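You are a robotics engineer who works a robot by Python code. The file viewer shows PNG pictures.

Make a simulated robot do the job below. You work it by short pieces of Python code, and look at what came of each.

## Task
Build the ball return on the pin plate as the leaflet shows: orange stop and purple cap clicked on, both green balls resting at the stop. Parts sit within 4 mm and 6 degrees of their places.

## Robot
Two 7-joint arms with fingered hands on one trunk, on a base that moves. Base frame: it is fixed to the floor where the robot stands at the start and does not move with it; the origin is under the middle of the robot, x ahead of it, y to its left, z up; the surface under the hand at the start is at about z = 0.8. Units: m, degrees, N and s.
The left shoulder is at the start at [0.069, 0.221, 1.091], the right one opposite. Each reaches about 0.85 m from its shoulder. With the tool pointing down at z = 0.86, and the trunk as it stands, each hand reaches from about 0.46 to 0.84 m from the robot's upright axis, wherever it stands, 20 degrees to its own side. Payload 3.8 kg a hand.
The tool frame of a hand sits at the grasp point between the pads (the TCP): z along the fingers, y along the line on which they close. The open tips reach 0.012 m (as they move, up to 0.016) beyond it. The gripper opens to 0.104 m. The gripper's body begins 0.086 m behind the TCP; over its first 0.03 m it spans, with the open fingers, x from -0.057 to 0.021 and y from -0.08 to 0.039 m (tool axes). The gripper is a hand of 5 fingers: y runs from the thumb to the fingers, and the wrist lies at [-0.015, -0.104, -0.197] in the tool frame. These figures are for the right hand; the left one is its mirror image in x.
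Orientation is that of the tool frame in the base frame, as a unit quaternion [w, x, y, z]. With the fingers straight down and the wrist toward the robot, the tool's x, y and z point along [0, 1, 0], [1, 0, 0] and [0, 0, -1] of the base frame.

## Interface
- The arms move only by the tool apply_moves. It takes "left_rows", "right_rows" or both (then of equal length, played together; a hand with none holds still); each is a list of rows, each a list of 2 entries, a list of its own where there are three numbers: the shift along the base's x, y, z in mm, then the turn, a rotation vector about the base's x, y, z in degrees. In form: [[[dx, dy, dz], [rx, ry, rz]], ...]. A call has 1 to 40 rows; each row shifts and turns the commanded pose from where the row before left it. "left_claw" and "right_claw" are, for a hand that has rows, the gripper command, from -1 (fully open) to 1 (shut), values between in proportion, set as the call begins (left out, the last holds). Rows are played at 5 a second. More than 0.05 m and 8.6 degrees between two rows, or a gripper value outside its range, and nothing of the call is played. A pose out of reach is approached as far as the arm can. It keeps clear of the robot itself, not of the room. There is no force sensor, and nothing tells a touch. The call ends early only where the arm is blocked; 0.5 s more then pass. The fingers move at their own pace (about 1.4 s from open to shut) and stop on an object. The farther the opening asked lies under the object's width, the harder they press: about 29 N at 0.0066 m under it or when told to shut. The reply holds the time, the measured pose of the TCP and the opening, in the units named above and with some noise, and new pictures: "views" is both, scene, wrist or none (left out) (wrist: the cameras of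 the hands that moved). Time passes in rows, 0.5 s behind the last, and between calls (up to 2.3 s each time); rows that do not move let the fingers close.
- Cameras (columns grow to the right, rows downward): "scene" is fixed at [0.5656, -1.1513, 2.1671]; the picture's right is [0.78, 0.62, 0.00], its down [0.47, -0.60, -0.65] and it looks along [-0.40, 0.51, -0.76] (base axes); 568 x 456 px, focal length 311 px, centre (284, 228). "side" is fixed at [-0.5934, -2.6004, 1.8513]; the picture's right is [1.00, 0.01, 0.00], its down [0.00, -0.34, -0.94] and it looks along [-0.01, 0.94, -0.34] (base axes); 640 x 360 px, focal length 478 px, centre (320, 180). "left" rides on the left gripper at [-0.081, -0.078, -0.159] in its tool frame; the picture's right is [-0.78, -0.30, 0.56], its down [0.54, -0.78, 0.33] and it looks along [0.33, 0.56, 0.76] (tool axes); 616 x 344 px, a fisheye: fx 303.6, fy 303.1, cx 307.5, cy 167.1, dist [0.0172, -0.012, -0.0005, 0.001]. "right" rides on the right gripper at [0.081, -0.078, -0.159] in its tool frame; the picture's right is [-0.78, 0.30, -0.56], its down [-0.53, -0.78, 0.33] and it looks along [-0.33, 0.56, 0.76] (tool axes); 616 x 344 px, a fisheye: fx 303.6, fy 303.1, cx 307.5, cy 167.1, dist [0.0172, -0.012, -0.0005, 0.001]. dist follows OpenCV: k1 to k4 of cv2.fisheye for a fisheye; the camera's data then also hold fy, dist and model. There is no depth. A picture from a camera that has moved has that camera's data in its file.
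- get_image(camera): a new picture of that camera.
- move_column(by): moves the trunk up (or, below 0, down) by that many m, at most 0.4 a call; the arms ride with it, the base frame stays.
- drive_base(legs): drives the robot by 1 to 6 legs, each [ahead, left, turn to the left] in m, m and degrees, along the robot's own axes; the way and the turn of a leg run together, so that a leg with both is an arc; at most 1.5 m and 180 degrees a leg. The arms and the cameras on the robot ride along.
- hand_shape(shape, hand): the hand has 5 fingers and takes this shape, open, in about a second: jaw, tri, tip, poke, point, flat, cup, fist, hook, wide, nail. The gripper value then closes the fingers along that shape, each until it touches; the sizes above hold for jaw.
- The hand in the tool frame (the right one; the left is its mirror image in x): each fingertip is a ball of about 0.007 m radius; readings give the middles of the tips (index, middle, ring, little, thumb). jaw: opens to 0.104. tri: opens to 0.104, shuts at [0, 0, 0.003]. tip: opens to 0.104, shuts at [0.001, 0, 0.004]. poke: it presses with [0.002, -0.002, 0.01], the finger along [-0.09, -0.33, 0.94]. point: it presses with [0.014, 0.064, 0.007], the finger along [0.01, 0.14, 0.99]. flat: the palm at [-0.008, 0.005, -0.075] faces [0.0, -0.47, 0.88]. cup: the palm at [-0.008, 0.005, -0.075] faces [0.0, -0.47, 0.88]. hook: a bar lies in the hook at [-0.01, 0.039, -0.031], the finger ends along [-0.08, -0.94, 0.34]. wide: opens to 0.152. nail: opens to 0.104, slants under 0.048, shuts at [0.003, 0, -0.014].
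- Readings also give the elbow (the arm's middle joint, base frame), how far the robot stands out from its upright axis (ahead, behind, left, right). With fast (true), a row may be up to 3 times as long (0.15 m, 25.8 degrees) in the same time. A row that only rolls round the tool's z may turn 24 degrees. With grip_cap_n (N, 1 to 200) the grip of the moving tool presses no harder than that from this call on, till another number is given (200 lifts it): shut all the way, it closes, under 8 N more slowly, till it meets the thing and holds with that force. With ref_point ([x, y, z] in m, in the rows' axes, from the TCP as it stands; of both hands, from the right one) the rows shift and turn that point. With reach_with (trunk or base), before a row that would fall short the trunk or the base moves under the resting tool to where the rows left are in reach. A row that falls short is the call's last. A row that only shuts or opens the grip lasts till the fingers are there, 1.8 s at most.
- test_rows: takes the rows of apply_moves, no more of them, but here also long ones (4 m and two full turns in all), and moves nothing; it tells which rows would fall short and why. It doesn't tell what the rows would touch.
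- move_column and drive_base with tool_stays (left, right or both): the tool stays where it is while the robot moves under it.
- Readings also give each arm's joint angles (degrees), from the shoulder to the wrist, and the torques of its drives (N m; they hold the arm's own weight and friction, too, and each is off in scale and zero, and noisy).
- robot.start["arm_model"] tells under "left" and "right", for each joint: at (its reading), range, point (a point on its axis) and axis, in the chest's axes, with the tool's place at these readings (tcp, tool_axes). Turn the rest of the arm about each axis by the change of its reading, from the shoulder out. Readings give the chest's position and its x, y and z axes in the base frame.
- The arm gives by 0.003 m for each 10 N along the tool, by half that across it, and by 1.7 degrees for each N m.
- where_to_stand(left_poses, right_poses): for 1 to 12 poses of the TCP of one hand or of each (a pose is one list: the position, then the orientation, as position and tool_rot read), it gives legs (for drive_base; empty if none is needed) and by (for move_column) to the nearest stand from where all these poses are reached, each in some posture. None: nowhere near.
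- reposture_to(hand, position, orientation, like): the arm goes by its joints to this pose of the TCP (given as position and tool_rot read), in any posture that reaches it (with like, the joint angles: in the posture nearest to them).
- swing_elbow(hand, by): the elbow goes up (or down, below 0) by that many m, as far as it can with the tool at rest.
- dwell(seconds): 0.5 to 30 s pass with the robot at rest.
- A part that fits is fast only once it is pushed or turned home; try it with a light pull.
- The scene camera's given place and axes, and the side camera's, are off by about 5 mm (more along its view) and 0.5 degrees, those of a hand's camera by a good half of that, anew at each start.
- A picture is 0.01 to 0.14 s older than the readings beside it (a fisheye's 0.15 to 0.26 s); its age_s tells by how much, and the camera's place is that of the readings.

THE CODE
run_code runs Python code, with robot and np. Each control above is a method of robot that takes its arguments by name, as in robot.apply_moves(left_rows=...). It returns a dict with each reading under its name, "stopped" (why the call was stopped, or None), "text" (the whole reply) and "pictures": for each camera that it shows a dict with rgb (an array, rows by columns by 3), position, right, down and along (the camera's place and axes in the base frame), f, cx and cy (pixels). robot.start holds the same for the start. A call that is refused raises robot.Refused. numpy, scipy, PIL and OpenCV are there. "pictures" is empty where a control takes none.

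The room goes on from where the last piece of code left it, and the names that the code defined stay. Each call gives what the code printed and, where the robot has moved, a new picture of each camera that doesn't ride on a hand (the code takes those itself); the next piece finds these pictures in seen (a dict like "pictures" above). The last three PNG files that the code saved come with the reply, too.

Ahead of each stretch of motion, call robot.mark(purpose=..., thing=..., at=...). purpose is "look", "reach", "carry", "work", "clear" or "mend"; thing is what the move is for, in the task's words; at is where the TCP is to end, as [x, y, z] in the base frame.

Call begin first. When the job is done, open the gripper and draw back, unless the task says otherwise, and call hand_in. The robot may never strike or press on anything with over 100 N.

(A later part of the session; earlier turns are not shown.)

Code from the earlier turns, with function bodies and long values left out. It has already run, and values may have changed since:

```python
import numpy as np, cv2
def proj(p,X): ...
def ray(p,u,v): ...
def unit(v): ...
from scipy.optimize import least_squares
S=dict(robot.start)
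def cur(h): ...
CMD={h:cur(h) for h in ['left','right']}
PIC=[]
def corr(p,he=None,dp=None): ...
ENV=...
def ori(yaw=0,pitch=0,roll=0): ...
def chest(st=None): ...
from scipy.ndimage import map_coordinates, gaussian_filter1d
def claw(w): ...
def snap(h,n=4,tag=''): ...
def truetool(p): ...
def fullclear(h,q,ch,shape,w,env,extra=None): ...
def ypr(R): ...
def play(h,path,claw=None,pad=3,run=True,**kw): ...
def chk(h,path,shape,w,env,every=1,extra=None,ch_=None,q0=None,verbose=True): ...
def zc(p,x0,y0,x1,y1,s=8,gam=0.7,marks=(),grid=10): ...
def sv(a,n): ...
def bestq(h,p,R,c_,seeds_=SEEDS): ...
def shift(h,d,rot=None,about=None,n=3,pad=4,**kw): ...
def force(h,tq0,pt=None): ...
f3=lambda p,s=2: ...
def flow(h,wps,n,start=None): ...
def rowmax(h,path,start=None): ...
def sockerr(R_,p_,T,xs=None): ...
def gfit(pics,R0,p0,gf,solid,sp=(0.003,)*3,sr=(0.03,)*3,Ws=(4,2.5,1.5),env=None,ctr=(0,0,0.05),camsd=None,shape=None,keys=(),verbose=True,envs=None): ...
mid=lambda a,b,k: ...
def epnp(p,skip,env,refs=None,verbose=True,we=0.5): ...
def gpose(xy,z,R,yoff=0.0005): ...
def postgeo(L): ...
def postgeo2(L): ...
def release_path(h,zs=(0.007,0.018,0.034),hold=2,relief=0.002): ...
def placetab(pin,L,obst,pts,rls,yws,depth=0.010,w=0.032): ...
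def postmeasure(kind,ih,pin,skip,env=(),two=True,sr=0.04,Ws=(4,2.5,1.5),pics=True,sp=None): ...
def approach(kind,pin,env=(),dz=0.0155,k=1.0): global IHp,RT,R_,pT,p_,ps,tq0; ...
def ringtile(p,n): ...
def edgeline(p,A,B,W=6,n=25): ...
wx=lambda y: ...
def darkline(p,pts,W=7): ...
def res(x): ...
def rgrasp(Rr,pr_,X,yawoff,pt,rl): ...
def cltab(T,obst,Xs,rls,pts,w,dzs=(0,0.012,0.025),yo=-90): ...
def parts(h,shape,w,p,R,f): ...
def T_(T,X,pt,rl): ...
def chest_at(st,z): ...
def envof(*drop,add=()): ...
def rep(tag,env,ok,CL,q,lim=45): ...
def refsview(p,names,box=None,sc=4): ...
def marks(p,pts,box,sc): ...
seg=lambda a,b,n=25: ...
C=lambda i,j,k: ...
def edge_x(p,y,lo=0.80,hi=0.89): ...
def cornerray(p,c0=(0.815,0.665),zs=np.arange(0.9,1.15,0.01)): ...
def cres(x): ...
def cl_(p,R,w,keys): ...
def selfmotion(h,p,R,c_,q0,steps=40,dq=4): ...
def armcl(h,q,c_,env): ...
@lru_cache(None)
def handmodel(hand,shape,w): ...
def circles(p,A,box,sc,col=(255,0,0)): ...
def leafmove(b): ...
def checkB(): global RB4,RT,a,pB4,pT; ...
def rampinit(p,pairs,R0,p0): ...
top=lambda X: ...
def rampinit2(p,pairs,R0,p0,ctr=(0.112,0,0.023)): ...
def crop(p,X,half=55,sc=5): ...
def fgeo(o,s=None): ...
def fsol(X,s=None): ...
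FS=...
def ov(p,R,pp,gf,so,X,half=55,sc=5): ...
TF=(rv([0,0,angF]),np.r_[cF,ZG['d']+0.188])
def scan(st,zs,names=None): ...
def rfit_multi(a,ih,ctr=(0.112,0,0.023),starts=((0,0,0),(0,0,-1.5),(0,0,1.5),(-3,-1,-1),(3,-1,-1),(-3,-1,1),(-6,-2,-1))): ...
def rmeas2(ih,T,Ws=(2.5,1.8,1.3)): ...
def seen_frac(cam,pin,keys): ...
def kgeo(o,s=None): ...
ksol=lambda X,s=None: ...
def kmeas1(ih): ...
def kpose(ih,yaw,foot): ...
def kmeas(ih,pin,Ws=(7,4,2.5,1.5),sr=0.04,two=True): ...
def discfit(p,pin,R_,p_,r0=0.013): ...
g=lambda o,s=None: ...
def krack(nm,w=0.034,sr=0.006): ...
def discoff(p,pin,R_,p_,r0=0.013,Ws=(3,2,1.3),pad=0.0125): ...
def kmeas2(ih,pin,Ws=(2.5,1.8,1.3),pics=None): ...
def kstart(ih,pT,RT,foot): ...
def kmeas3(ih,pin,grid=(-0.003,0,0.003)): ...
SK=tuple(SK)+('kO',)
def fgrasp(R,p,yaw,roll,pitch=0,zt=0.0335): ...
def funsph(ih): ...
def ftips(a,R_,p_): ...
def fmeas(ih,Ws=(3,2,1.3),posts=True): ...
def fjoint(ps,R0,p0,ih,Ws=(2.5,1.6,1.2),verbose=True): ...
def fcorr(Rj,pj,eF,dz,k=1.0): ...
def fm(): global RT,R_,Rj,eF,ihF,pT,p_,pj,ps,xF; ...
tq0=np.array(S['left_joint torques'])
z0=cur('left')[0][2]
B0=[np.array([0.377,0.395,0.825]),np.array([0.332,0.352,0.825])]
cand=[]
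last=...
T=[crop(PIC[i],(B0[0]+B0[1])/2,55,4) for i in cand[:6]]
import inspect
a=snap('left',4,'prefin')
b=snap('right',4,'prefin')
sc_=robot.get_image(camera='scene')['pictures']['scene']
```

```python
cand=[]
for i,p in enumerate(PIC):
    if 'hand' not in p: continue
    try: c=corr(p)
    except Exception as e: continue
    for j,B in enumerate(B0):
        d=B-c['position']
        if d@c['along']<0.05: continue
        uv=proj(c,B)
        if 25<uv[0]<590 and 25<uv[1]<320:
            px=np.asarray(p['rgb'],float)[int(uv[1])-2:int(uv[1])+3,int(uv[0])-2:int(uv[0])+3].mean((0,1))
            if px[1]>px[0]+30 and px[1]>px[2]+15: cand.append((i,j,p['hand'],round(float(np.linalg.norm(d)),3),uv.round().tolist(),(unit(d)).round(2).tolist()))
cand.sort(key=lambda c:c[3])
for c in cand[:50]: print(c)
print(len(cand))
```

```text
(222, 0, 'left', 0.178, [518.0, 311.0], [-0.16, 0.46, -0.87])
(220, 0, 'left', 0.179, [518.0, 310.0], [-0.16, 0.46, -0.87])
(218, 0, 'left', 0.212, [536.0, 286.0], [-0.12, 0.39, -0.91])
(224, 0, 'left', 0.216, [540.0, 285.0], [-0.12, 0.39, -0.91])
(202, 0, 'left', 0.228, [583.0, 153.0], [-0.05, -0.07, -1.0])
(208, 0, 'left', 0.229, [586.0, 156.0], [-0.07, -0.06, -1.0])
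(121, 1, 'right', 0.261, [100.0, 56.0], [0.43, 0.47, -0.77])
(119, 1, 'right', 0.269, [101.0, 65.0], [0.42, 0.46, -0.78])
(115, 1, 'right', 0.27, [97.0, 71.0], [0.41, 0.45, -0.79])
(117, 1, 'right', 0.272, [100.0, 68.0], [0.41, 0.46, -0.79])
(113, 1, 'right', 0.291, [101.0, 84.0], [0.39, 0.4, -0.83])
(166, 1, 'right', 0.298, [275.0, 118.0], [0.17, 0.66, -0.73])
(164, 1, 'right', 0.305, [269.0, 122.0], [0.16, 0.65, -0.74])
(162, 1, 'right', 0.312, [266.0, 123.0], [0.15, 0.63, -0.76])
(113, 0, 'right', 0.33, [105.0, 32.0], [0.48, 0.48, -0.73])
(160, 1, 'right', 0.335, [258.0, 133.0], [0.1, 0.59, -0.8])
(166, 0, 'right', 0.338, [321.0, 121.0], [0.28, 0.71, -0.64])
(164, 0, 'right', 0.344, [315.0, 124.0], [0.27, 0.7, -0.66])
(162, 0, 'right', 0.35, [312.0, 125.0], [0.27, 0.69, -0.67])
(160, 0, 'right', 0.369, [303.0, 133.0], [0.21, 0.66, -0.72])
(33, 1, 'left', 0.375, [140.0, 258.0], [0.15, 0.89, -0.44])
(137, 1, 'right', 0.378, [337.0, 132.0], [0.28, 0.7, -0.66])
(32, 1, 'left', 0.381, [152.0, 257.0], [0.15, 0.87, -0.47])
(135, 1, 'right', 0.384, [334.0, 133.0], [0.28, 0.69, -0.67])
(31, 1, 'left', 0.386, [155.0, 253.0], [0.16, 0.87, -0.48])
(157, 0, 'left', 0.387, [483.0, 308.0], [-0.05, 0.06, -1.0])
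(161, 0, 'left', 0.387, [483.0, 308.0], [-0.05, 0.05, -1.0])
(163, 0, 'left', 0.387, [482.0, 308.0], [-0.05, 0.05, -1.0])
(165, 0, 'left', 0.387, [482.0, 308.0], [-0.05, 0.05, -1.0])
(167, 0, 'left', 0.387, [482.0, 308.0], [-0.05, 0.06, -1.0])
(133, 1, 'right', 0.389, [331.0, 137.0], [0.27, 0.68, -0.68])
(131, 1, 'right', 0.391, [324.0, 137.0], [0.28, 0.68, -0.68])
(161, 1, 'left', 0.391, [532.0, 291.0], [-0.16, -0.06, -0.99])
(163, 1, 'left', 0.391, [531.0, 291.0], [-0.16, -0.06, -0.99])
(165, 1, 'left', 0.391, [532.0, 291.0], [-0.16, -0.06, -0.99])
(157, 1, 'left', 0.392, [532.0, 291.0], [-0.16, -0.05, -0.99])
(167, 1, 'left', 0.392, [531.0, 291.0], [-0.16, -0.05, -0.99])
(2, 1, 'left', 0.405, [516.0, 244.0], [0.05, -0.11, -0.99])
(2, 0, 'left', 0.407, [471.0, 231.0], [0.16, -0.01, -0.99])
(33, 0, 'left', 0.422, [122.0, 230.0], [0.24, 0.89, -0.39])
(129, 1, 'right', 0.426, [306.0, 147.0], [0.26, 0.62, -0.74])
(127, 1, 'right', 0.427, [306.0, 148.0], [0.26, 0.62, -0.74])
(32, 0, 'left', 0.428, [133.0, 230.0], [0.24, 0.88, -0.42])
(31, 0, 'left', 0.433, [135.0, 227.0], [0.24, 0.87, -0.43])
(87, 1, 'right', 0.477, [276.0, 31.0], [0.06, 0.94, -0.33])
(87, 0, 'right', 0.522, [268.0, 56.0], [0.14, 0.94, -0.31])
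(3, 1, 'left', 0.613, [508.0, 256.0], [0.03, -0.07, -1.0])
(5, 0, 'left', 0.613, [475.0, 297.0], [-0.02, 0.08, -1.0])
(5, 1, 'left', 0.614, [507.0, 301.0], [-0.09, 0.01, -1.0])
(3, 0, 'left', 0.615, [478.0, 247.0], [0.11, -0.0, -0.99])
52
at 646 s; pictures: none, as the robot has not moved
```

```python
ims=[]
for i in (222,218,202,121,166,137,33,157,2):
    ims.append(cv2.resize(crop(PIC[i],(B0[0]+B0[1])/2,half=70,sc=3),(420,420)))
sv(np.vstack([np.hstack(ims[i:i+3]) for i in (0,3,6)]),'a.png')
def balledge(p,cen,r,W=5,n=48):
    """outline points of a green ball from a colour index"""
    c=corr(p); im=np.asarray(p['rgb'],float); G=(im[...,1]-0.5*(im[...,0]+im[...,2]))
    o=c['position']; d=cen-o; D=np.linalg.norm(d); d/=D; a=unit(np.cross(d,[0.3,0.2,0.1])); b=np.cross(d,a); out=[]
    uv0=proj(c,cen)
    for t in np.linspace(0,2*np.pi,n,endpoint=False):
        e=np.cos(t)*a+np.sin(t)*b; u1=proj(c,cen+r*e); v=u1-uv0; L=np.linalg.norm(v); v/=L
        s=np.arange(max(L-W,2),L+W,0.25); P=uv0+s[:,None]*v
        if P[:,0].min()<1 or P[:,0].max()>614 or P[:,1].min()<1 or P[:,1].max()>342: continue
        g=map_coordinates(G,[P[:,1],P[:,0]],order=1)
        hi=g[:6].mean(); lo=g[-6:].mean()
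        if hi-lo<22 or abs(lo)>18: continue
        k=np.where(g<(hi+lo)/2)[0][0]
        if k==0: continue
        f=(g[k-1]-(hi+lo)/2)/(g[k-1]-g[k]); out.append(P[k-1]+f*(P[k]-P[k-1]))
    return np.array(out).reshape(-1,2)
from scipy.ndimage import map_coordinates
def ballfit(ps,cen,r=0.019,fixr=False,zfix=None,Ws=(7,4,3),verbose=True,sp=0.02):
    x=np.r_[cen,r]; x0=x.copy()
    for W in Ws:
        E=[(corr(p),balledge(p,x[:3],x[3],W)) for p in ps]; E=[(c,np.array([unit(ray(c,*u)) for u in e])) for c,e in E if len(e)>5]
        def f(x):
            o=[]
            for c,D_ in E:
                d=x[:3]-c['position']; L=np.linalg.norm(d); o.append((np.arccos(np.clip(D_@d/L,-1,1))-np.arcsin(x[3]/L))*304)
            return np.concatenate(o+[[(x[3]-r)/(1e-5 if fixr else 0.01)],[0 if zfix is None else (x[2]-zfix)/1e-5],(x[:3]-x0[:3])/sp])
        s=least_squares(f,x,loss='soft_l1',x_scale=1e-3); x=s.x
    if verbose: print('  ball',x.round(4),[len(e[1]) for e in E],'rms %.2f'%np.sqrt(np.mean(s.fun**2)))
    return x
for j in (0,1):
    ids=sorted({c[0] for c in cand if c[1]==j and c[3]<0.41})
    ballfit([PIC[i] for i in ids],B0[j])
    for i in ids: print(i,end=' '); ballfit([PIC[i]],B0[j],zfix=0.825)
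```

```text
ball [0.3771 0.3991 0.8239 0.0185] [48, 48, 48, 48, 44, 48, 47, 48, 48, 48, 47, 26, 35, 30, 21, 27, 26] rms 0.21
2   ball [0.3768 0.3994 0.825  0.0185] [48] rms 0.07
113   ball [0.3763 0.3982 0.825  0.0183] [48] rms 0.07
157   ball [0.3769 0.3991 0.825  0.0185] [48] rms 0.07
160   ball [0.3768 0.3983 0.825  0.0183] [48] rms 0.05
161   ball [0.3776 0.3993 0.825  0.0186] [48] rms 0.07
162   ball [0.3766 0.3978 0.825  0.0182] [48] rms 0.06
163   ball [0.3772 0.3993 0.825  0.0186] [48] rms 0.06
164   ball [0.3768 0.3988 0.825  0.0183] [48] rms 0.07
165   ball [0.3773 0.3993 0.825  0.0186] [48] rms 0.06
166   ball [0.377  0.3975 0.825  0.0182] [48] rms 0.07
167   ball [0.3773 0.3993 0.825  0.0186] [48] rms 0.07
202   ball [0.3759 0.399  0.825  0.0185] [47] rms 0.08
208   ball [0.3775 0.3993 0.825  0.0185] [41] rms 0.07
218   ball [0.3769 0.3979 0.825  0.0185] [48] rms 0.05
220   ball [0.3777 0.3985 0.825  0.0185] [39] rms 0.07
222   ball [0.3776 0.3985 0.825  0.0184] [39] rms 0.09
224   ball [0.3761 0.3986 0.825  0.0187] [48] rms 0.06
  ball [0.3322 0.359  0.8237 0.0184] [48, 48, 48, 48, 47, 44, 44, 30, 45, 40, 45, 48, 37, 48, 38, 48, 38, 47, 39] rms 0.34
2   ball [0.3321 0.3593 0.825  0.0185] [48] rms 0.07
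31   ball [0.34   0.3653 0.825  0.0217] [6] rms 0.48
32   ball [0.3545 0.3991 0.825  0.0415] [12] rms 0.89
33   ball [0.3322 0.3508 0.825  0.0233] [6] rms 0.27
113   ball [0.3317 0.3582 0.825  0.0184] [48] rms 0.06
115   ball [0.3316 0.3581 0.825  0.0184] [48] rms 0.07
117   ball [0.3316 0.3578 0.825  0.0184] [48] rms 0.07
119   ball [0.3314 0.3576 0.825  0.0183] [48] rms 0.08
121   ball [0.3313 0.3578 0.825  0.0184] [48] rms 0.08
131   ball [0.3305 0.358  0.825  0.0175] [39] rms 0.47
133   ball [0.3299 0.3609 0.825  0.0168] [38] rms 0.49
135   ball [0.3308 0.3594 0.825  0.0172] [39] rms 0.21
137   ball [0.3311 0.3606 0.825  0.0166] [37] rms 0.34
157   ball [0.3322 0.3591 0.825  0.0185] [48] rms 0.07
160   ball [0.3322 0.3581 0.825  0.0183] [48] rms 0.06
161   ball [0.333  0.3594 0.825  0.0186] [48] rms 0.07
162   ball [0.3321 0.3577 0.825  0.0183] [48] rms 0.08
163   ball [0.3326 0.3594 0.825  0.0186] [48] rms 0.07
164   ball [0.3321 0.3584 0.825  0.0184] [48] rms 0.08
165   ball [0.3326 0.3594 0.825  0.0186] [48] rms 0.07
166   ball [0.3323 0.3575 0.825  0.0183] [48] rms 0.10
167   ball [0.3326 0.3594 0.825  0.0186] [48] rms 0.07
at 646 s; pictures: a.png
```

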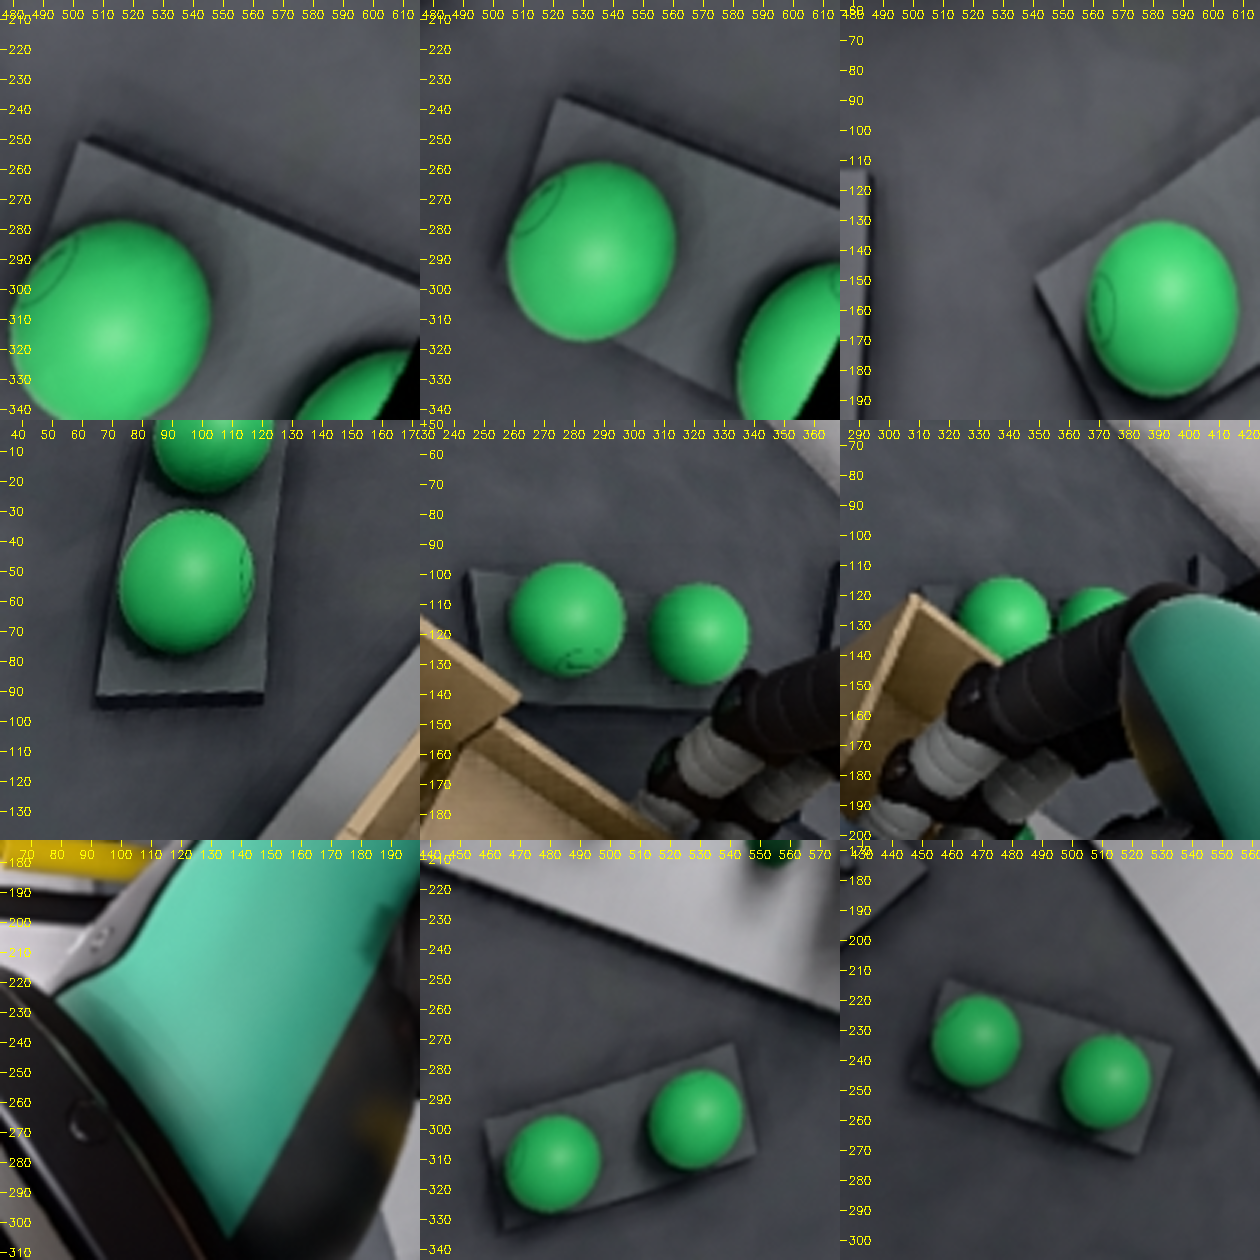

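```python
BALL=[np.array([0.3771,0.3991,0.8238]),np.array([0.3322,0.359,0.8238])]; RB=0.0185
def sphf(c,r): return lambda P:np.linalg.norm(P-c,axis=-1)-r
ENV['ball1']=sphf(BALL[0],RB); ENV['ball2']=sphf(BALL[1],RB)
def funf(P):
    X=(P-TF[1])@TF[0]; rr=np.hypot(X[...,0],X[...,1]); z=X[...,2]; s=FS; t=s['t']/2
    pts=np.array([[s['ri']+t,t],[s['ri']+t,s['hc']],[s['R']-t,s['H']-t*0.5]]); Q=np.stack([rr,z],-1); d=9
    for A,B in zip(pts[:-1],pts[1:]):
        k=np.clip((Q-A)@(B-A)/((B-A)@(B-A)),0,1); d=np.minimum(d,np.linalg.norm(Q-A-k[...,None]*(B-A),axis=-1)-t)
    return d
def funarmf(P):
    X=(P-TF[1])@TF[0]; ax=np.abs(X[...,0]); dx=ax-np.clip(ax,0.033,FS['d']); dr=np.hypot(dx,X[...,1])-FS['rb']; dz=np.abs(X[...,2]-FS['hb']/2)-FS['hb']/2
    return np.hypot(np.maximum(dr,0),np.maximum(dz,0))+np.minimum(np.maximum(dr,dz),0)
ENV['funnel']=funf; ENV['funarm']=funarmf
print(np.array(S['left_fingertips']).round(4)); print(S['left_grip_width'])
envB=envof('bench',add=('rack','plate'))
c_=chest()
for j in (0,1):
    for yaw in (-30,-40,-48,-58,-70):
        for roll in (0,6,12):
            R=ori(yaw,0,roll); p=gpose(BALL[j][:2],BALL[j][2]-0.0015,R)[0]
            o=bestq('left',p,R,c_)
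            if o is None: print(j,yaw,roll,None); continue
            cl=fullclear('left',o[1],c_,'tri',0.06,envB)
            print(j,yaw,roll,'%.0f'%o[0],o[1].round(),'tr %.3f'%o[2],{k:int(v*1000) for k,v in zip(envB,cl) if v<0.04})
```

```text
[[-0.0088  0.0363  0.0047]
 [ 0.0083  0.0367  0.0042]
 [ 0.0257 -0.0053 -0.0666]
 [ 0.0368 -0.006  -0.0707]
 [-0.0016 -0.04    0.0028]]
0.0604
0 -30 0 34 [ 17.  43. -22.  58.  82. -43. -57.] tr 0.163 {'ball1': 11, 'ball2': 34}
0 -30 6 35 [ 14.  46. -27.  65.  77. -36. -50.] tr 0.171 {'ball1': 11, 'ball2': 33}
0 -30 12 31 [ 13.  49. -32.  70.  69. -29. -40.] tr 0.180 {'ball1': 11, 'ball2': 32}
0 -40 0 29 [ 21.  40. -21.  51.  85. -51. -72.] tr 0.160 {'ball1': 11}
0 -40 6 35 [ 17.  43. -23.  59.  83. -44. -68.] tr 0.165 {'ball1': 11, 'ball2': 39}
0 -40 12 34 [ 14.  47. -28.  65.  81. -35. -64.] tr 0.173 {'ball1': 11, 'ball2': 38}
0 -48 0 26 [ 26.  38. -21.  44.  86. -58. -83.] tr 0.160 {'ball1': 11, 'ball2': 39}
0 -48 6 31 [ 20.  41. -22.  54.  86. -50. -80.] tr 0.162 {'ball1': 11}
0 -48 12 36 [ 15.  44. -24.  61.  86. -42. -79.] tr 0.166 {'ball1': 11, 'ball2': 39}
0 -58 0 23 [ 37.  39. -38.  31. 101. -61. -97.] tr 0.173 {'ball1': 11, 'ball2': 33}
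0 -58 6 27 [ 25.  39. -22.  45.  88. -58. -94.] tr 0.161 {'ball1': 11, 'ball2': 34}
0 -58 12 32 [  59.   54. -108.   54.  -15.   30.   63.] tr 0.230 {'ball1': 11, 'ball2': 33}
0 -70 0 None
0 -70 6 24 [  38.   39.  -40.   31.  103.  -63. -110.] tr 0.174 {'ball1': 11, 'ball2': 25}
0 -70 12 26 [  56.   50. -102.   44.  -20.   43.   56.] tr 0.219 {'ball1': 11, 'ball2': 25}
1 -30 0 28 [  6.  50. -26.  76.  78. -35. -42.] tr 0.180 {'ball1': 21, 'ball2': 11, 'plate': 29}
1 -30 6 25 [  5.  53. -31.  81.  68. -29. -31.] tr 0.190 {'ball1': 23, 'ball2': 11, 'plate': 29}
1 -30 12 24 [  4.  54. -32.  85.  52. -26. -18.] tr 0.192 {'ball1': 24, 'ball2': 11, 'plate': 28}
1 -40 0 32 [  8.  47. -23.  71.  85. -43. -59.] tr 0.172 {'ball1': 23, 'ball2': 11, 'plate': 25}
1 -40 6 27 [  6.  51. -28.  77.  81. -35. -54.] tr 0.184 {'ball1': 28, 'ball2': 11, 'rgreen': 39, 'plate': 25}
1 -40 12 23 [  6.  55. -34.  82.  73. -26. -45.] tr 0.195 {'ball1': 30, 'ball2': 11, 'rgreen': 36, 'plate': 25}
1 -48 0 35 [ 11.  45. -22.  67.  87. -50. -70.] tr 0.166 {'ball1': 24, 'ball2': 11, 'rgreen': 38, 'plate': 23}
1 -48 6 30 [  7.  49. -25.  73.  86. -42. -68.] tr 0.176 {'ball1': 30, 'ball2': 11, 'rgreen': 35, 'plate': 23}
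1 -48 12 25 [  6.  53. -30.  78.  83. -32. -64.] tr 0.188 {'ball1': 35, 'ball2': 11, 'rgreen': 33, 'plate': 22}
1 -58 0 37 [ 15.  43. -23.  61.  89. -58. -82.] tr 0.164 {'ball1': 26, 'ball2': 11, 'rgreen': 34, 'plate': 21}
1 -58 6 34 [ 10.  46. -23.  68.  89. -50. -82.] tr 0.169 {'ball1': 32, 'ball2': 11, 'rgreen': 32, 'plate': 20}
1 -58 12 29 [  6.  49. -25.  74.  89. -42. -82.] tr 0.176 {'ball1': 37, 'ball2': 11, 'rblue': 38, 'rgreen': 30, 'plate': 20}
1 -70 0 35 [ 22.  41. -26.  53.  90. -66. -95.] tr 0.163 {'ball1': 30, 'ball2': 11, 'rblue': 39, 'rgreen': 28, 'plate': 19}
1 -70 6 38 [ 16.  43. -24.  61.  90. -60. -95.] tr 0.165 {'ball1': 32, 'ball2': 11, 'rblue': 35, 'rgreen': 27, 'plate': 19}
1 -70 12 34 [ 10.  45. -22.  67.  91. -53. -97.] tr 0.167 {'ball1': 32, 'ball2': 11, 'rblue': 32, 'rgreen': 25, 'plate': 19}
at 646 s; pictures: none, as the robot has not moved
```

```python
a['dp']=np.zeros(6); epnp(a,SK,[ENV['funnel'],ENV['funarm']])
pT,RT=truetool(a)[:2]; off=pT-cur('left')[0]; print('true-read mm',(off*1000).round(1),ypr(RT),ypr(cur('left')[1]))
print([j['range'] for j in robot.start['arm_model']['left']['joints']] if isinstance(robot.start['arm_model']['left'],dict) and 'joints' in robot.start['arm_model']['left'] else robot.start['arm_model']['left'])
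ftips(a,*TF)
rel=release_path('left',zs=(0.008,0.020,0.036))
ok,CL,q=chk('left',rel,'tri',0.086,envB,verbose=False); rep('rel',envB,ok,CL,q); print((CL[:,list(envB).index('funnel')]*1000).round())
RG=ori(-44,0,3); pG=gpose(BALL[0][:2],BALL[0][2]-0.0015,RG)[0]
R0_=CMD['left'][1]
wp=[(np.array([0.318,0.105,1.082]),R0_),(np.array([0.350,0.26,1.05]),mid(R0_,RG,0.4)),(np.array([0.372,0.380,0.945]),mid(R0_,RG,0.85)),(pG+[0,0,0.034],RG)]
pth=flow('left',wp,17,start=rel[-1]); print(rowmax('left',pth,start=rel[-1]))
ok,CL,q2=chk('left',pth,'tri',0.06,envB,q0=q,every=2); rep('go',envB,ok,CL,q2)
print(play('left',rel+pth,run=False)['text'][:600])
```

```text
epnp left [] [84, 52, 89, 16, 71, 47, 84] [ 0.36  0.32 -0.27 -0.05  0.09  0.01] res 0.32
true-read mm [-0.  -1.4 -1. ] [-42.0147  -0.6305  -6.2099] [-42.0371  -0.5964  -6.1361]
{'at': [15.1, 67.99, 48.29, 113.81, 77.75, -108.28, 7.16], 'range': [[-66.0, 170.0], [-23.0, 147.0], [-147.0, 147.0], [2.0, 144.0], [-164.0, 164.0], [-115.0, 115.0], [-172.0, 172.0]], 'point': [[0.0397, 0.1519, 0.0002], [0.0397, 0.2209, 0.0002], [0.0482, 0.3022, -0.0315], [0.0819, 0.5, -0.0805], [0.1302, 0.516, 0.0159], [0.2157, 0.4896, 0.2202], [0.2571, 0.4895, 0.1841]], 'axis': [[0.0, -1.0, -0.0001], [0.9654, 0.0, 0.2608], [-0.0977, -0.9271, 0.3618], [0.8815, -0.2493, -0.4009], [-0.3831, 0.1184, -0.9161], [-0.0826, -0.9922, -0.0937], [-0.7534, 0.0006, 0.6575]], 'slides': [False, False, False, False, False, False, False], 'tcp': [0.3585, 0.4744, 0.0487], 'tool_axes': [[0.0007, 1.0, -0.0002], [0.9785, -0.0006, 0.206], [0.206, -0.0003, -0.9785]]}
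  tips r,z,angle [(np.float64(38.1), np.float64(29.4), -105), (np.float64(38.3), np.float64(28.1), -79), (np.float64(39.3), np.float64(31.4), 91)]
rel True [ 17.  26. -24. 119.  43. -85.  -1.] m24 {'funnel': 6, 'funarm': 37, 'rred': 32}
[ 6.  6.  6. 11. 23.]
(np.float64(0.0378), np.float64(0.9))
0 True [ 18.  27. -22. 120.  45. -85.  -1.] [0.3122 0.0788 1.0719] {'funnel': 25}
2 True [ 17.  30. -17. 119.  50. -86.  -5.] [0.3203 0.1155 1.0818] {}
4 True [ 15.  34. -11. 116.  55. -84. -12.] [0.3319 0.1705 1.0751] {}
6 True [ 12.  39.  -5. 110.  61. -81. -23.] [0.345  0.2345 1.0587] {}
8 True [ 10.  41.  -1. 101.  65. -78. -34.] [0.3567 0.2963 1.0322] {}
10 True [ 10.  41.   1.  89.  67. -73. -47.] [0.3668 0.353  0.9857] {}
12 True [ 11.  39.   0.  78.  68. -69. -57.] [0.3727 0.3833 0.9365] {}
14 True [ 13.  37.  -1.  68.  68. -64. -66.] [0.3756 0.3959 0.8902] {}
16 True [ 15.  35.  -2.  61.  69. -61. -71.] [0.3766 0.3993 0.86  ] {'ball1': 23}
go True [ 15.  35.  -2.  61.  69. -61. -71.] m53 {'funnel': 25, 'ball1': 23}
every row is in reach
left fingertips at the last pose, as now bent (base frame): [[0.397, 0.367, 0.856], [0.409, 0.38, 0.857], [0.389, 0.418, 0.928], [0.395, 0.427, 0.932], [0.347, 0.426, 0.858]]
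at 646 s; pictures: scene, side
```

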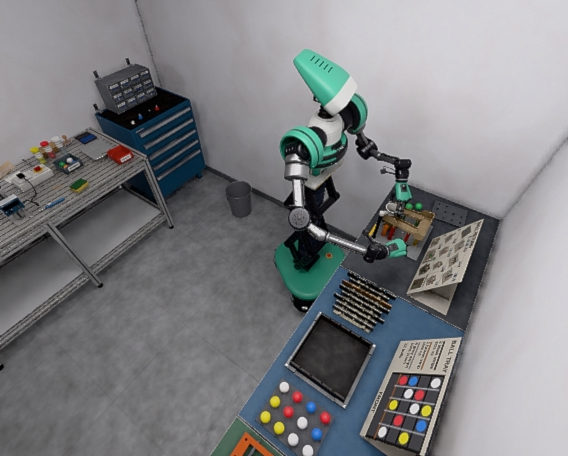

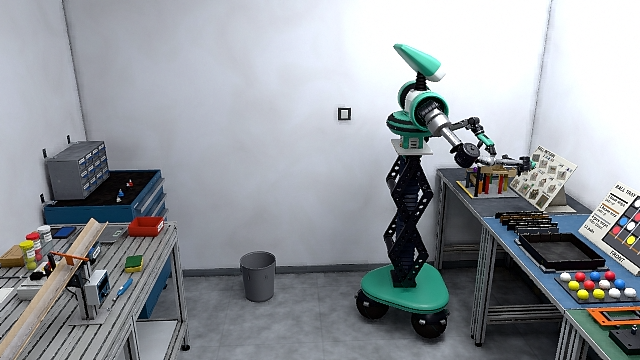

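```python
rel=release_path('left',zs=(0.008,0.020,0.036),hold=3)
robot.mark(purpose='clear',thing='funnel',at=[float(x) for x in rel[-1][0]])
r=play('left',rel,claw=claw(0.086),pad=0)
print(r['stopped'],S['left_grip_width'])
if not r['stopped'] and S['left_grip_width']>0.08:
    b=snap('right',3,'funrel')
    robot.mark(purpose='reach',thing='green ball',at=[float(x) for x in pG])
    pth=flow('left',wp,17)
    r=play('left',pth,claw=claw(0.06),pad=2)
    a=snap('left',4,'ball1hover'); b2=snap('right',6,'funfree')
    sv(f3(a),'a.png'); sv(f3(b2),'b.png')
    print(np.array(S['left_fingertips']).round(4))
```

```text
left t 647.4 pos [0.3109 0.0666 1.0676] err mm [ 1.1 -1.7  2. ] rot err [-0.1  0.   0.1] w 0.0855 q [17.4, 25.9, -23.5, 119.5, 43.3, -84.8, -0.6] elbow [0.0123, 0.3268, 1.1179] tq [10.73, 0.01, 4.56, 6.57, 0.19, 0.84, 0.14] stopped None
None 0.0855
left t 651.4 pos [0.3738 0.4012 0.8627] err mm [-2.8  1.9  2.7] rot err [-0.1  0.1  0.1] w 0.0606 q [14.9, 35.1, -2.1, 61.8, 69.1, -61.6, -71.4] elbow [-0.0033, 0.3782, 1.1366] tq [10.46, 8.68, 5.26, 6.95, 0.53, 0.5, 0.18] stopped None
[[-0.0094  0.0367  0.0045]
 [ 0.0092  0.0372  0.0039]
 [ 0.0247 -0.0076 -0.0548]
 [ 0.0365 -0.0072 -0.0607]
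 [ 0.0002 -0.038   0.0034]]
at 651 s; pictures: scene, side, a.png, b.png
```

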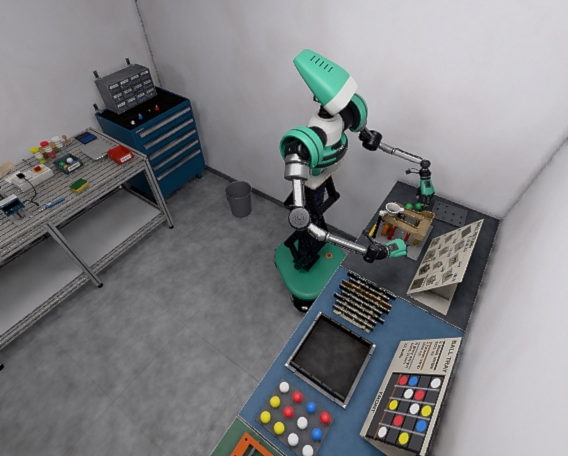

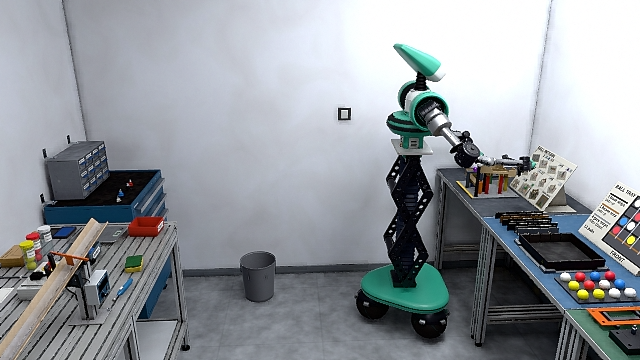

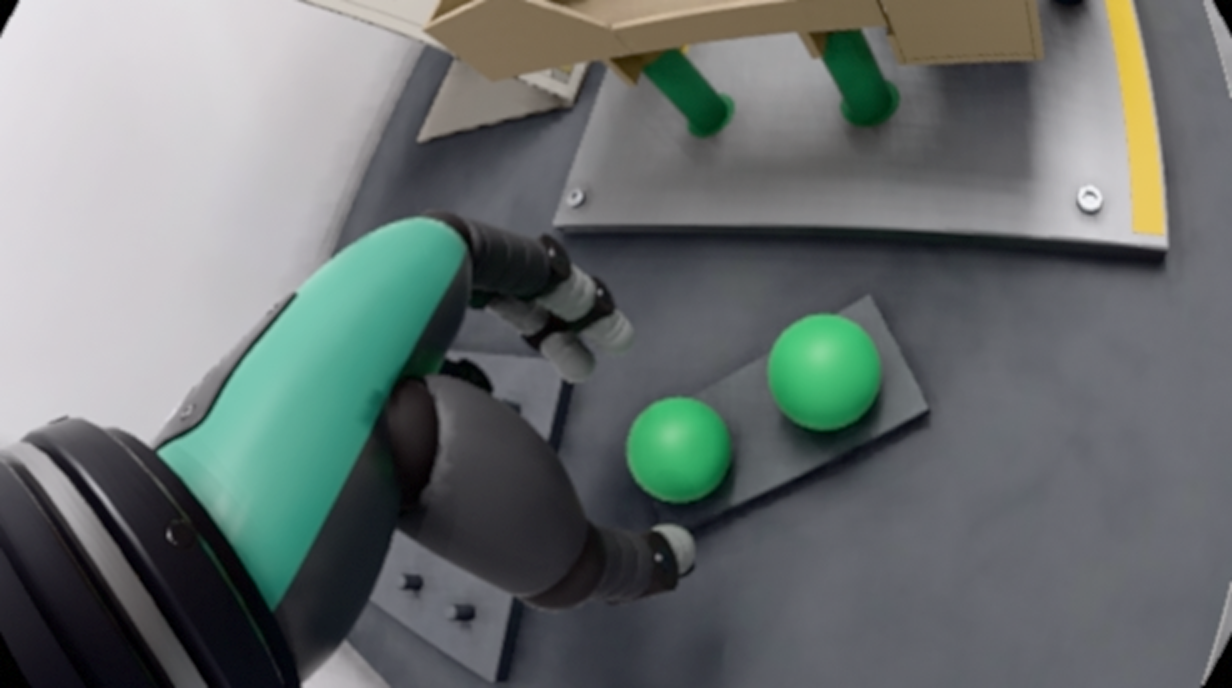

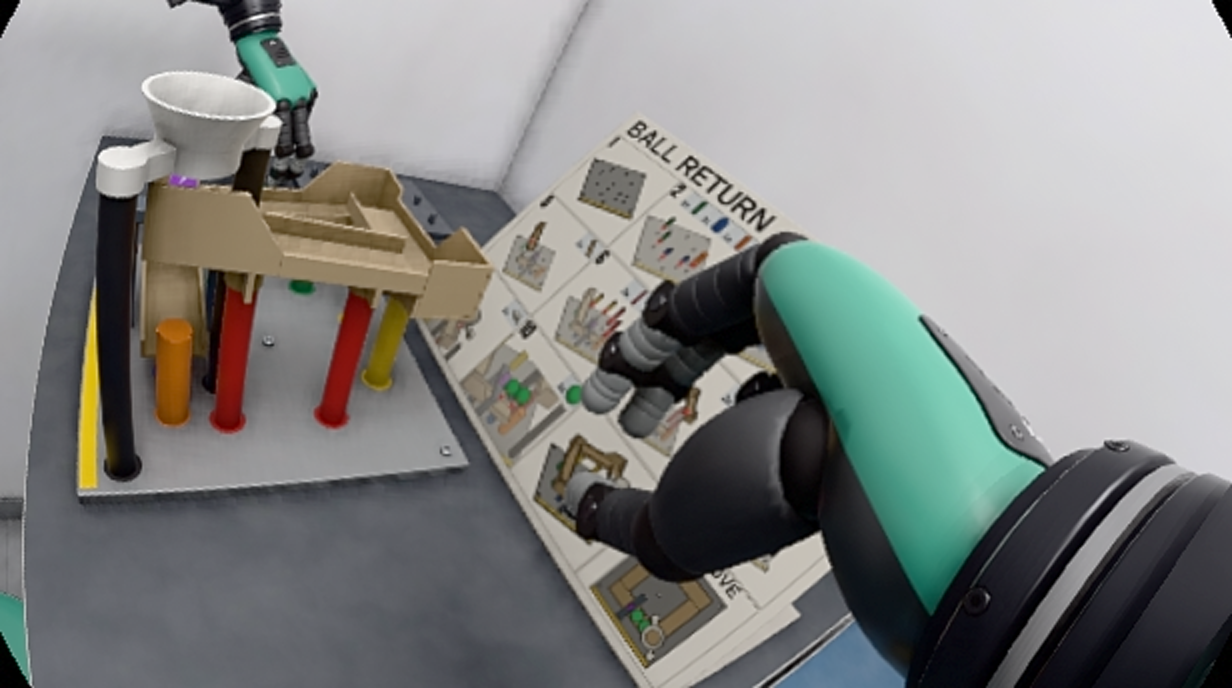

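```python
b2['dp']=np.zeros(6); epnp(b2,SK,[ENV['funnel'],ENV['funarm']])
Rf,pf,ob,_=gfit([b2],TF[0],TF[1],fgeo,fsol,sp=(0.002,)*3,ctr=(0,0,0.02),Ws=(3,2,1.3),env=[ENV['pkI'],ENV['pkO']])
sockerr(Rf,pf,TF,xs=(-FS['d'],FS['d']))
sv(refsview(b2,['pkI','pkO',(TF[0],TF[1],fgeo,fsol)],(35,20,165,130),8),'a.png'); sv(zc(b2,35,20,165,130,8,gam=1.0),'b.png')
a['dp']=np.zeros(6); epnp(a,SK,[ENV['ball1'],ENV['ball2']])
x1=ballfit([a],BALL[0],r=RB,zfix=0.8238); x2=ballfit([a],BALL[1],r=RB,zfix=0.8238); ballfit([a],BALL[0],r=RB,fixr=True)
pT,RT=truetool(a)[:2]; print('true-read',((pT-cur('left')[0])*1000).round(1),'true-cmd',((pT-CMD['left'][0])*1000).round(1))
print('hand to grasp mm',((gpose(x1[:2],x1[2]-0.0015,RG)[0]-pT)*1000).round(1))
```

```text
epnp right [] [122, 10, 122, 55, 61, 48, 181, 202, 35, 100] [ 1.19  1.53  0.15  0.01  0.06 -0.05] res 0.40
  fit n [226] rms 0.50 d mm [-0.2 -1.3  0.6] deg [0.84 0.52 0.37] sd [0.1 0.8 0.3] [0.21 0.2  0.27] []
  socket errors mm [[-0.1, -1.2, 0.3], [-0.6, -0.7, 0.8]] rot deg (base) [0.84 0.52 0.37]
   epnp left [] [8, 40] [ 0.09  0.14 -0.13 -0.02  0.02 -0.  ] res 0.28
  ball [0.3765 0.3983 0.8238 0.0187] [48] rms 0.11
  ball [0.3317 0.3581 0.8238 0.0187] [48] rms 0.09
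  ball [0.3753 0.3982 0.8257 0.0185] [48] rms 0.11
true-read [-0.6 -1.9 -1.2] true-cmd [-3.4 -0.   1.5]
hand to grasp mm [  2.8  -0.8 -35.5]
at 651 s; pictures: a.png, b.png
```

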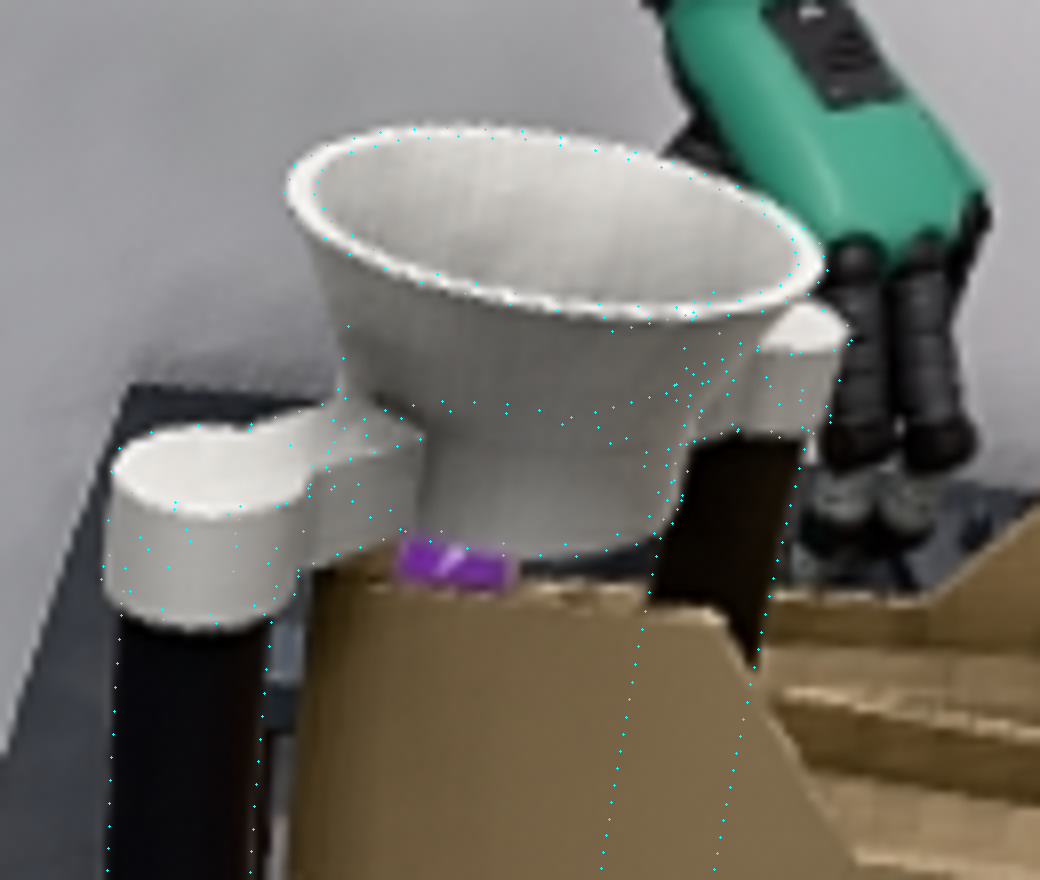

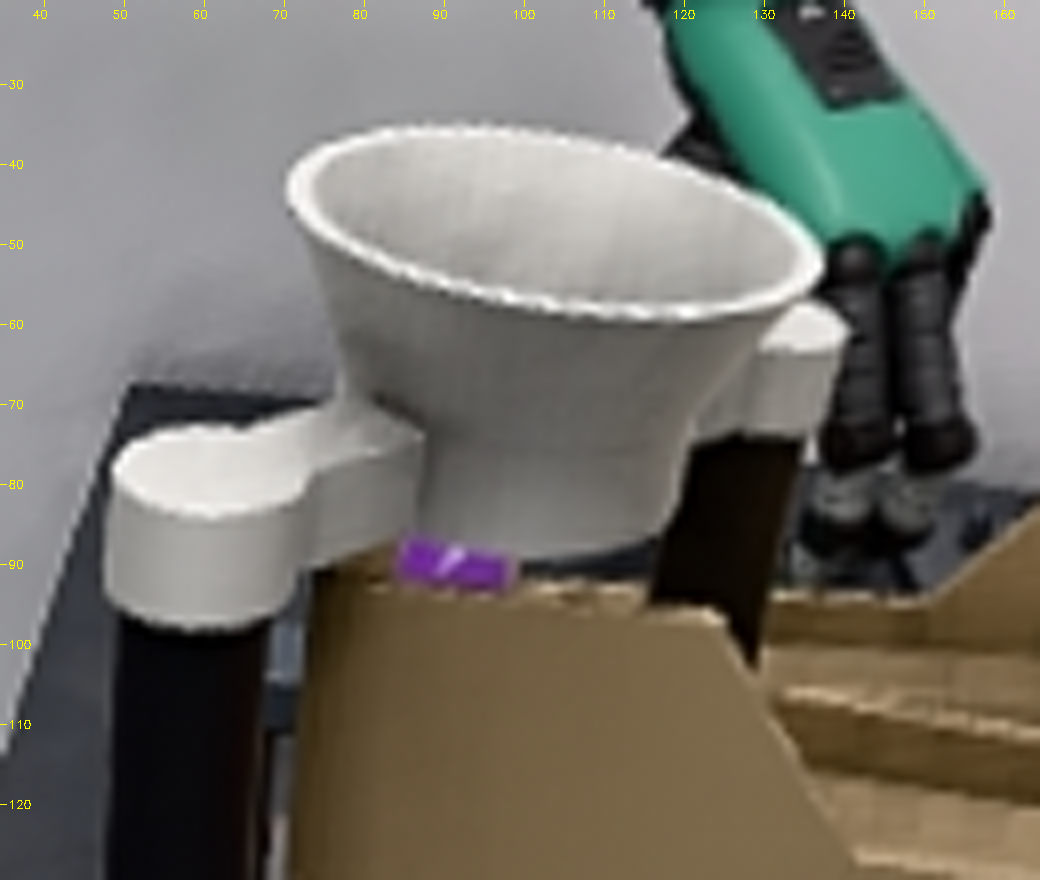

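```python
def balltool(a,guess,zfix=None):
    x=ballfit([a],guess,r=RB+0.0001,fixr=zfix is None,zfix=zfix); pT,RT=truetool(a)[:2]; L=(x[:3]-pT)@RT; print('  ball in tool mm',(L*1000).round(1)); return x[:3],L,pT,RT
d=gpose(x1[:2],x1[2]-0.0015,RG)[0]-pT
pC=CMD['left'][0]+d
robot.mark(purpose='reach',thing='green ball',at=[float(x) for x in pC])
pth=flow('left',[(CMD['left'][0]+d*[0.8,0.8,0.4],RG),(pC,RG)],4)
r=play('left',pth,pad=2)
a=snap('left',4,'ball1down'); X,L,pT,RT=balltool(a,BALL[0],zfix=0.8238+0.0012)
sv(f3(a),'a.png'); print(np.array(S['left_fingertips']).round(4))
```

```text
left t 652.7 pos [0.3777 0.3982 0.8253] err mm [-1.7 -0.3  0.8] rot err [-0.1  0.1  0.1] w 0.0606 q [19.3, 31.7, -3.4, 51.0, 69.4, -58.3, -78.4] elbow [0.0175, 0.3645, 1.1369] tq [11.73, 7.81, 4.07, 6.5, 0.64, 0.39, 0.07] stopped None
  ball [0.377  0.3991 0.825  0.0186] [47] rms 0.15
  ball in tool mm [-0.4 -2.6  0.6]
[[-0.0094  0.0367  0.0045]
 [ 0.0092  0.0372  0.0039]
 [ 0.0247 -0.0076 -0.0548]
 [ 0.0365 -0.0072 -0.0607]
 [ 0.0002 -0.038   0.0034]]
at 653 s; pictures: scene, side, a.png
```

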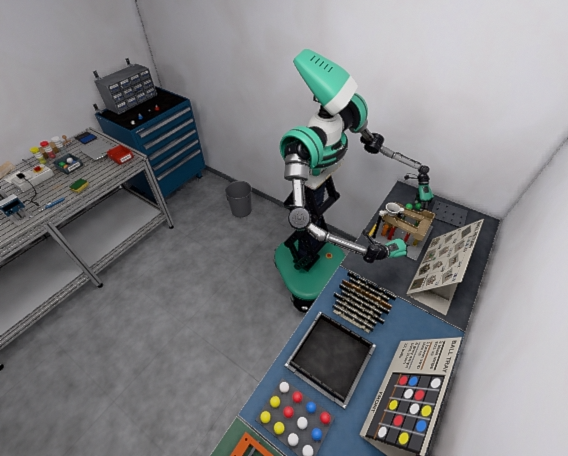

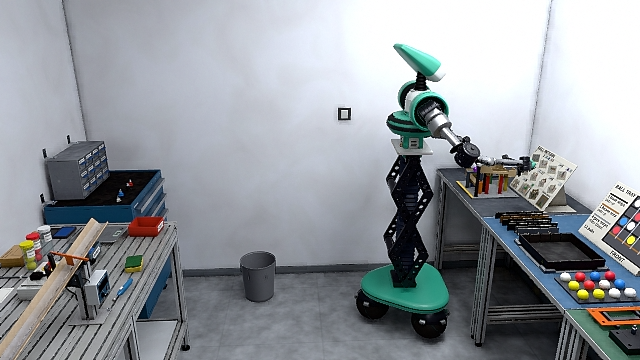

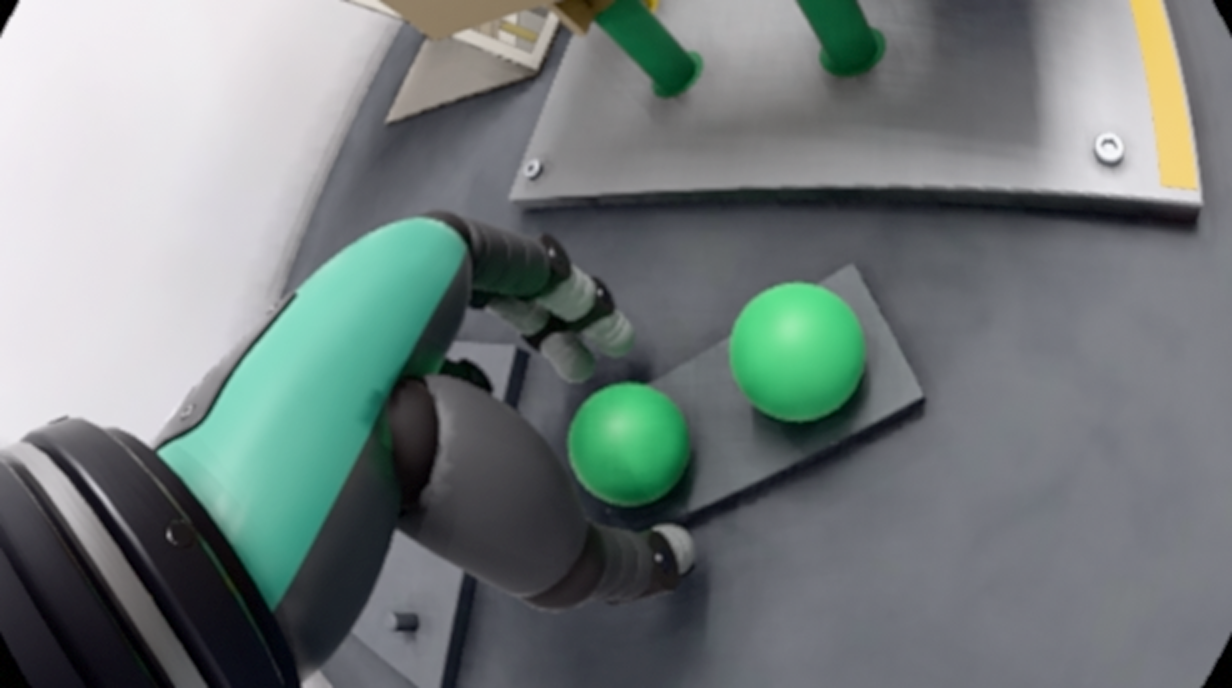

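```python
X_,L_,_,_=balltool(a,BALL[0])
R=CMD['left'][1]; dd=R@np.array([0,-0.0022,-0.0008])
robot.mark(purpose='reach',thing='green ball',at=[float(x) for x in CMD['left'][0]+dd])
r=play('left',[(CMD['left'][0]+dd,R)],claw=1.0,pad=5,grip_cap_n=8)
print(np.array(S['left_fingertips']).round(4)); 
a=snap('left',4,'ball1grip'); X,L,pT,RT=balltool(a,BALL[0]); sv(crop(a,X,half=70,sc=6),'a.png')
print(r['text'][:900])
```

```text
ball [0.3772 0.3991 0.8248 0.0186] [47] rms 0.15
  ball in tool mm [-0.3 -2.5  0.8]
left t 654.4 pos [0.376  0.3995 0.8264] err mm [-1.8 -0.5  1.1] rot err [-0.1  0.1  0.1] w 0.0329 q [18.7, 32.0, -3.2, 51.8, 69.5, -58.4, -78.2] elbow [0.0174, 0.3646, 1.1378] tq [11.05, 7.33, 4.53, 5.94, 0.64, 0.34, 0.05] stopped None
[[-0.0088  0.0221  0.004 ]
 [ 0.0094  0.0223  0.0041]
 [ 0.0246 -0.0064 -0.0561]
 [ 0.0362 -0.0083 -0.0637]
 [-0.0004 -0.0246  0.0033]]
  ball [0.3764 0.3995 0.8243 0.0186] [38] rms 0.13
  ball in tool mm [ 0.5 -1.4  0.7]
t: 654.4
left_position: [0.376, 0.3995, 0.8264]
left_tool_rot: [-0.01, 0.92, 0.391, 0.023]
left_grip_width: 0.0329
left_shape: tri
left_fingertips: [[-0.0088, 0.0221, 0.004], [0.0094, 0.0223, 0.0041], [0.0246, -0.0064, -0.0561], [0.0362, -0.0083, -0.0637], [-0.0004, -0.0246, 0.0033]]
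left_joint angles: [18.7, 32.0, -3.2, 51.8, 69.5, -58.4, -78.2]
left_joint torques: [11.05, 7.33, 4.53, 5.94, 0.64, 0.34, 0.05]
left_elbow: [0.0174, 0.3646, 1.1378]
right_position: [0.4392, -0.1491, 1.0178]
right_tool_rot: [-0.035, 0.282, 0.915, 0.286]
right_grip_width: 0.0195
right_shape: tri
right_fingertips: [[0.0077, 0.0167, 0.004], [-0.0099, 0.0168, 0.004], [-0.0255, -0.0062, -0.0551], [-0.036, -0.008, -0.0622], [0.0002, -0.0177, 0.0031]]
right_joint angles: [36.7, 43.6, -46.6, 73.9, 124.1, -45.5, -67.3]
right_joint torques: [16.78, 3.17, 5.96, 4.3, 0.9, 0.48, -0.34]
right_elbow: [0.0675, -0.4162, 1.194
at 654 s; pictures: scene, side, a.png
```

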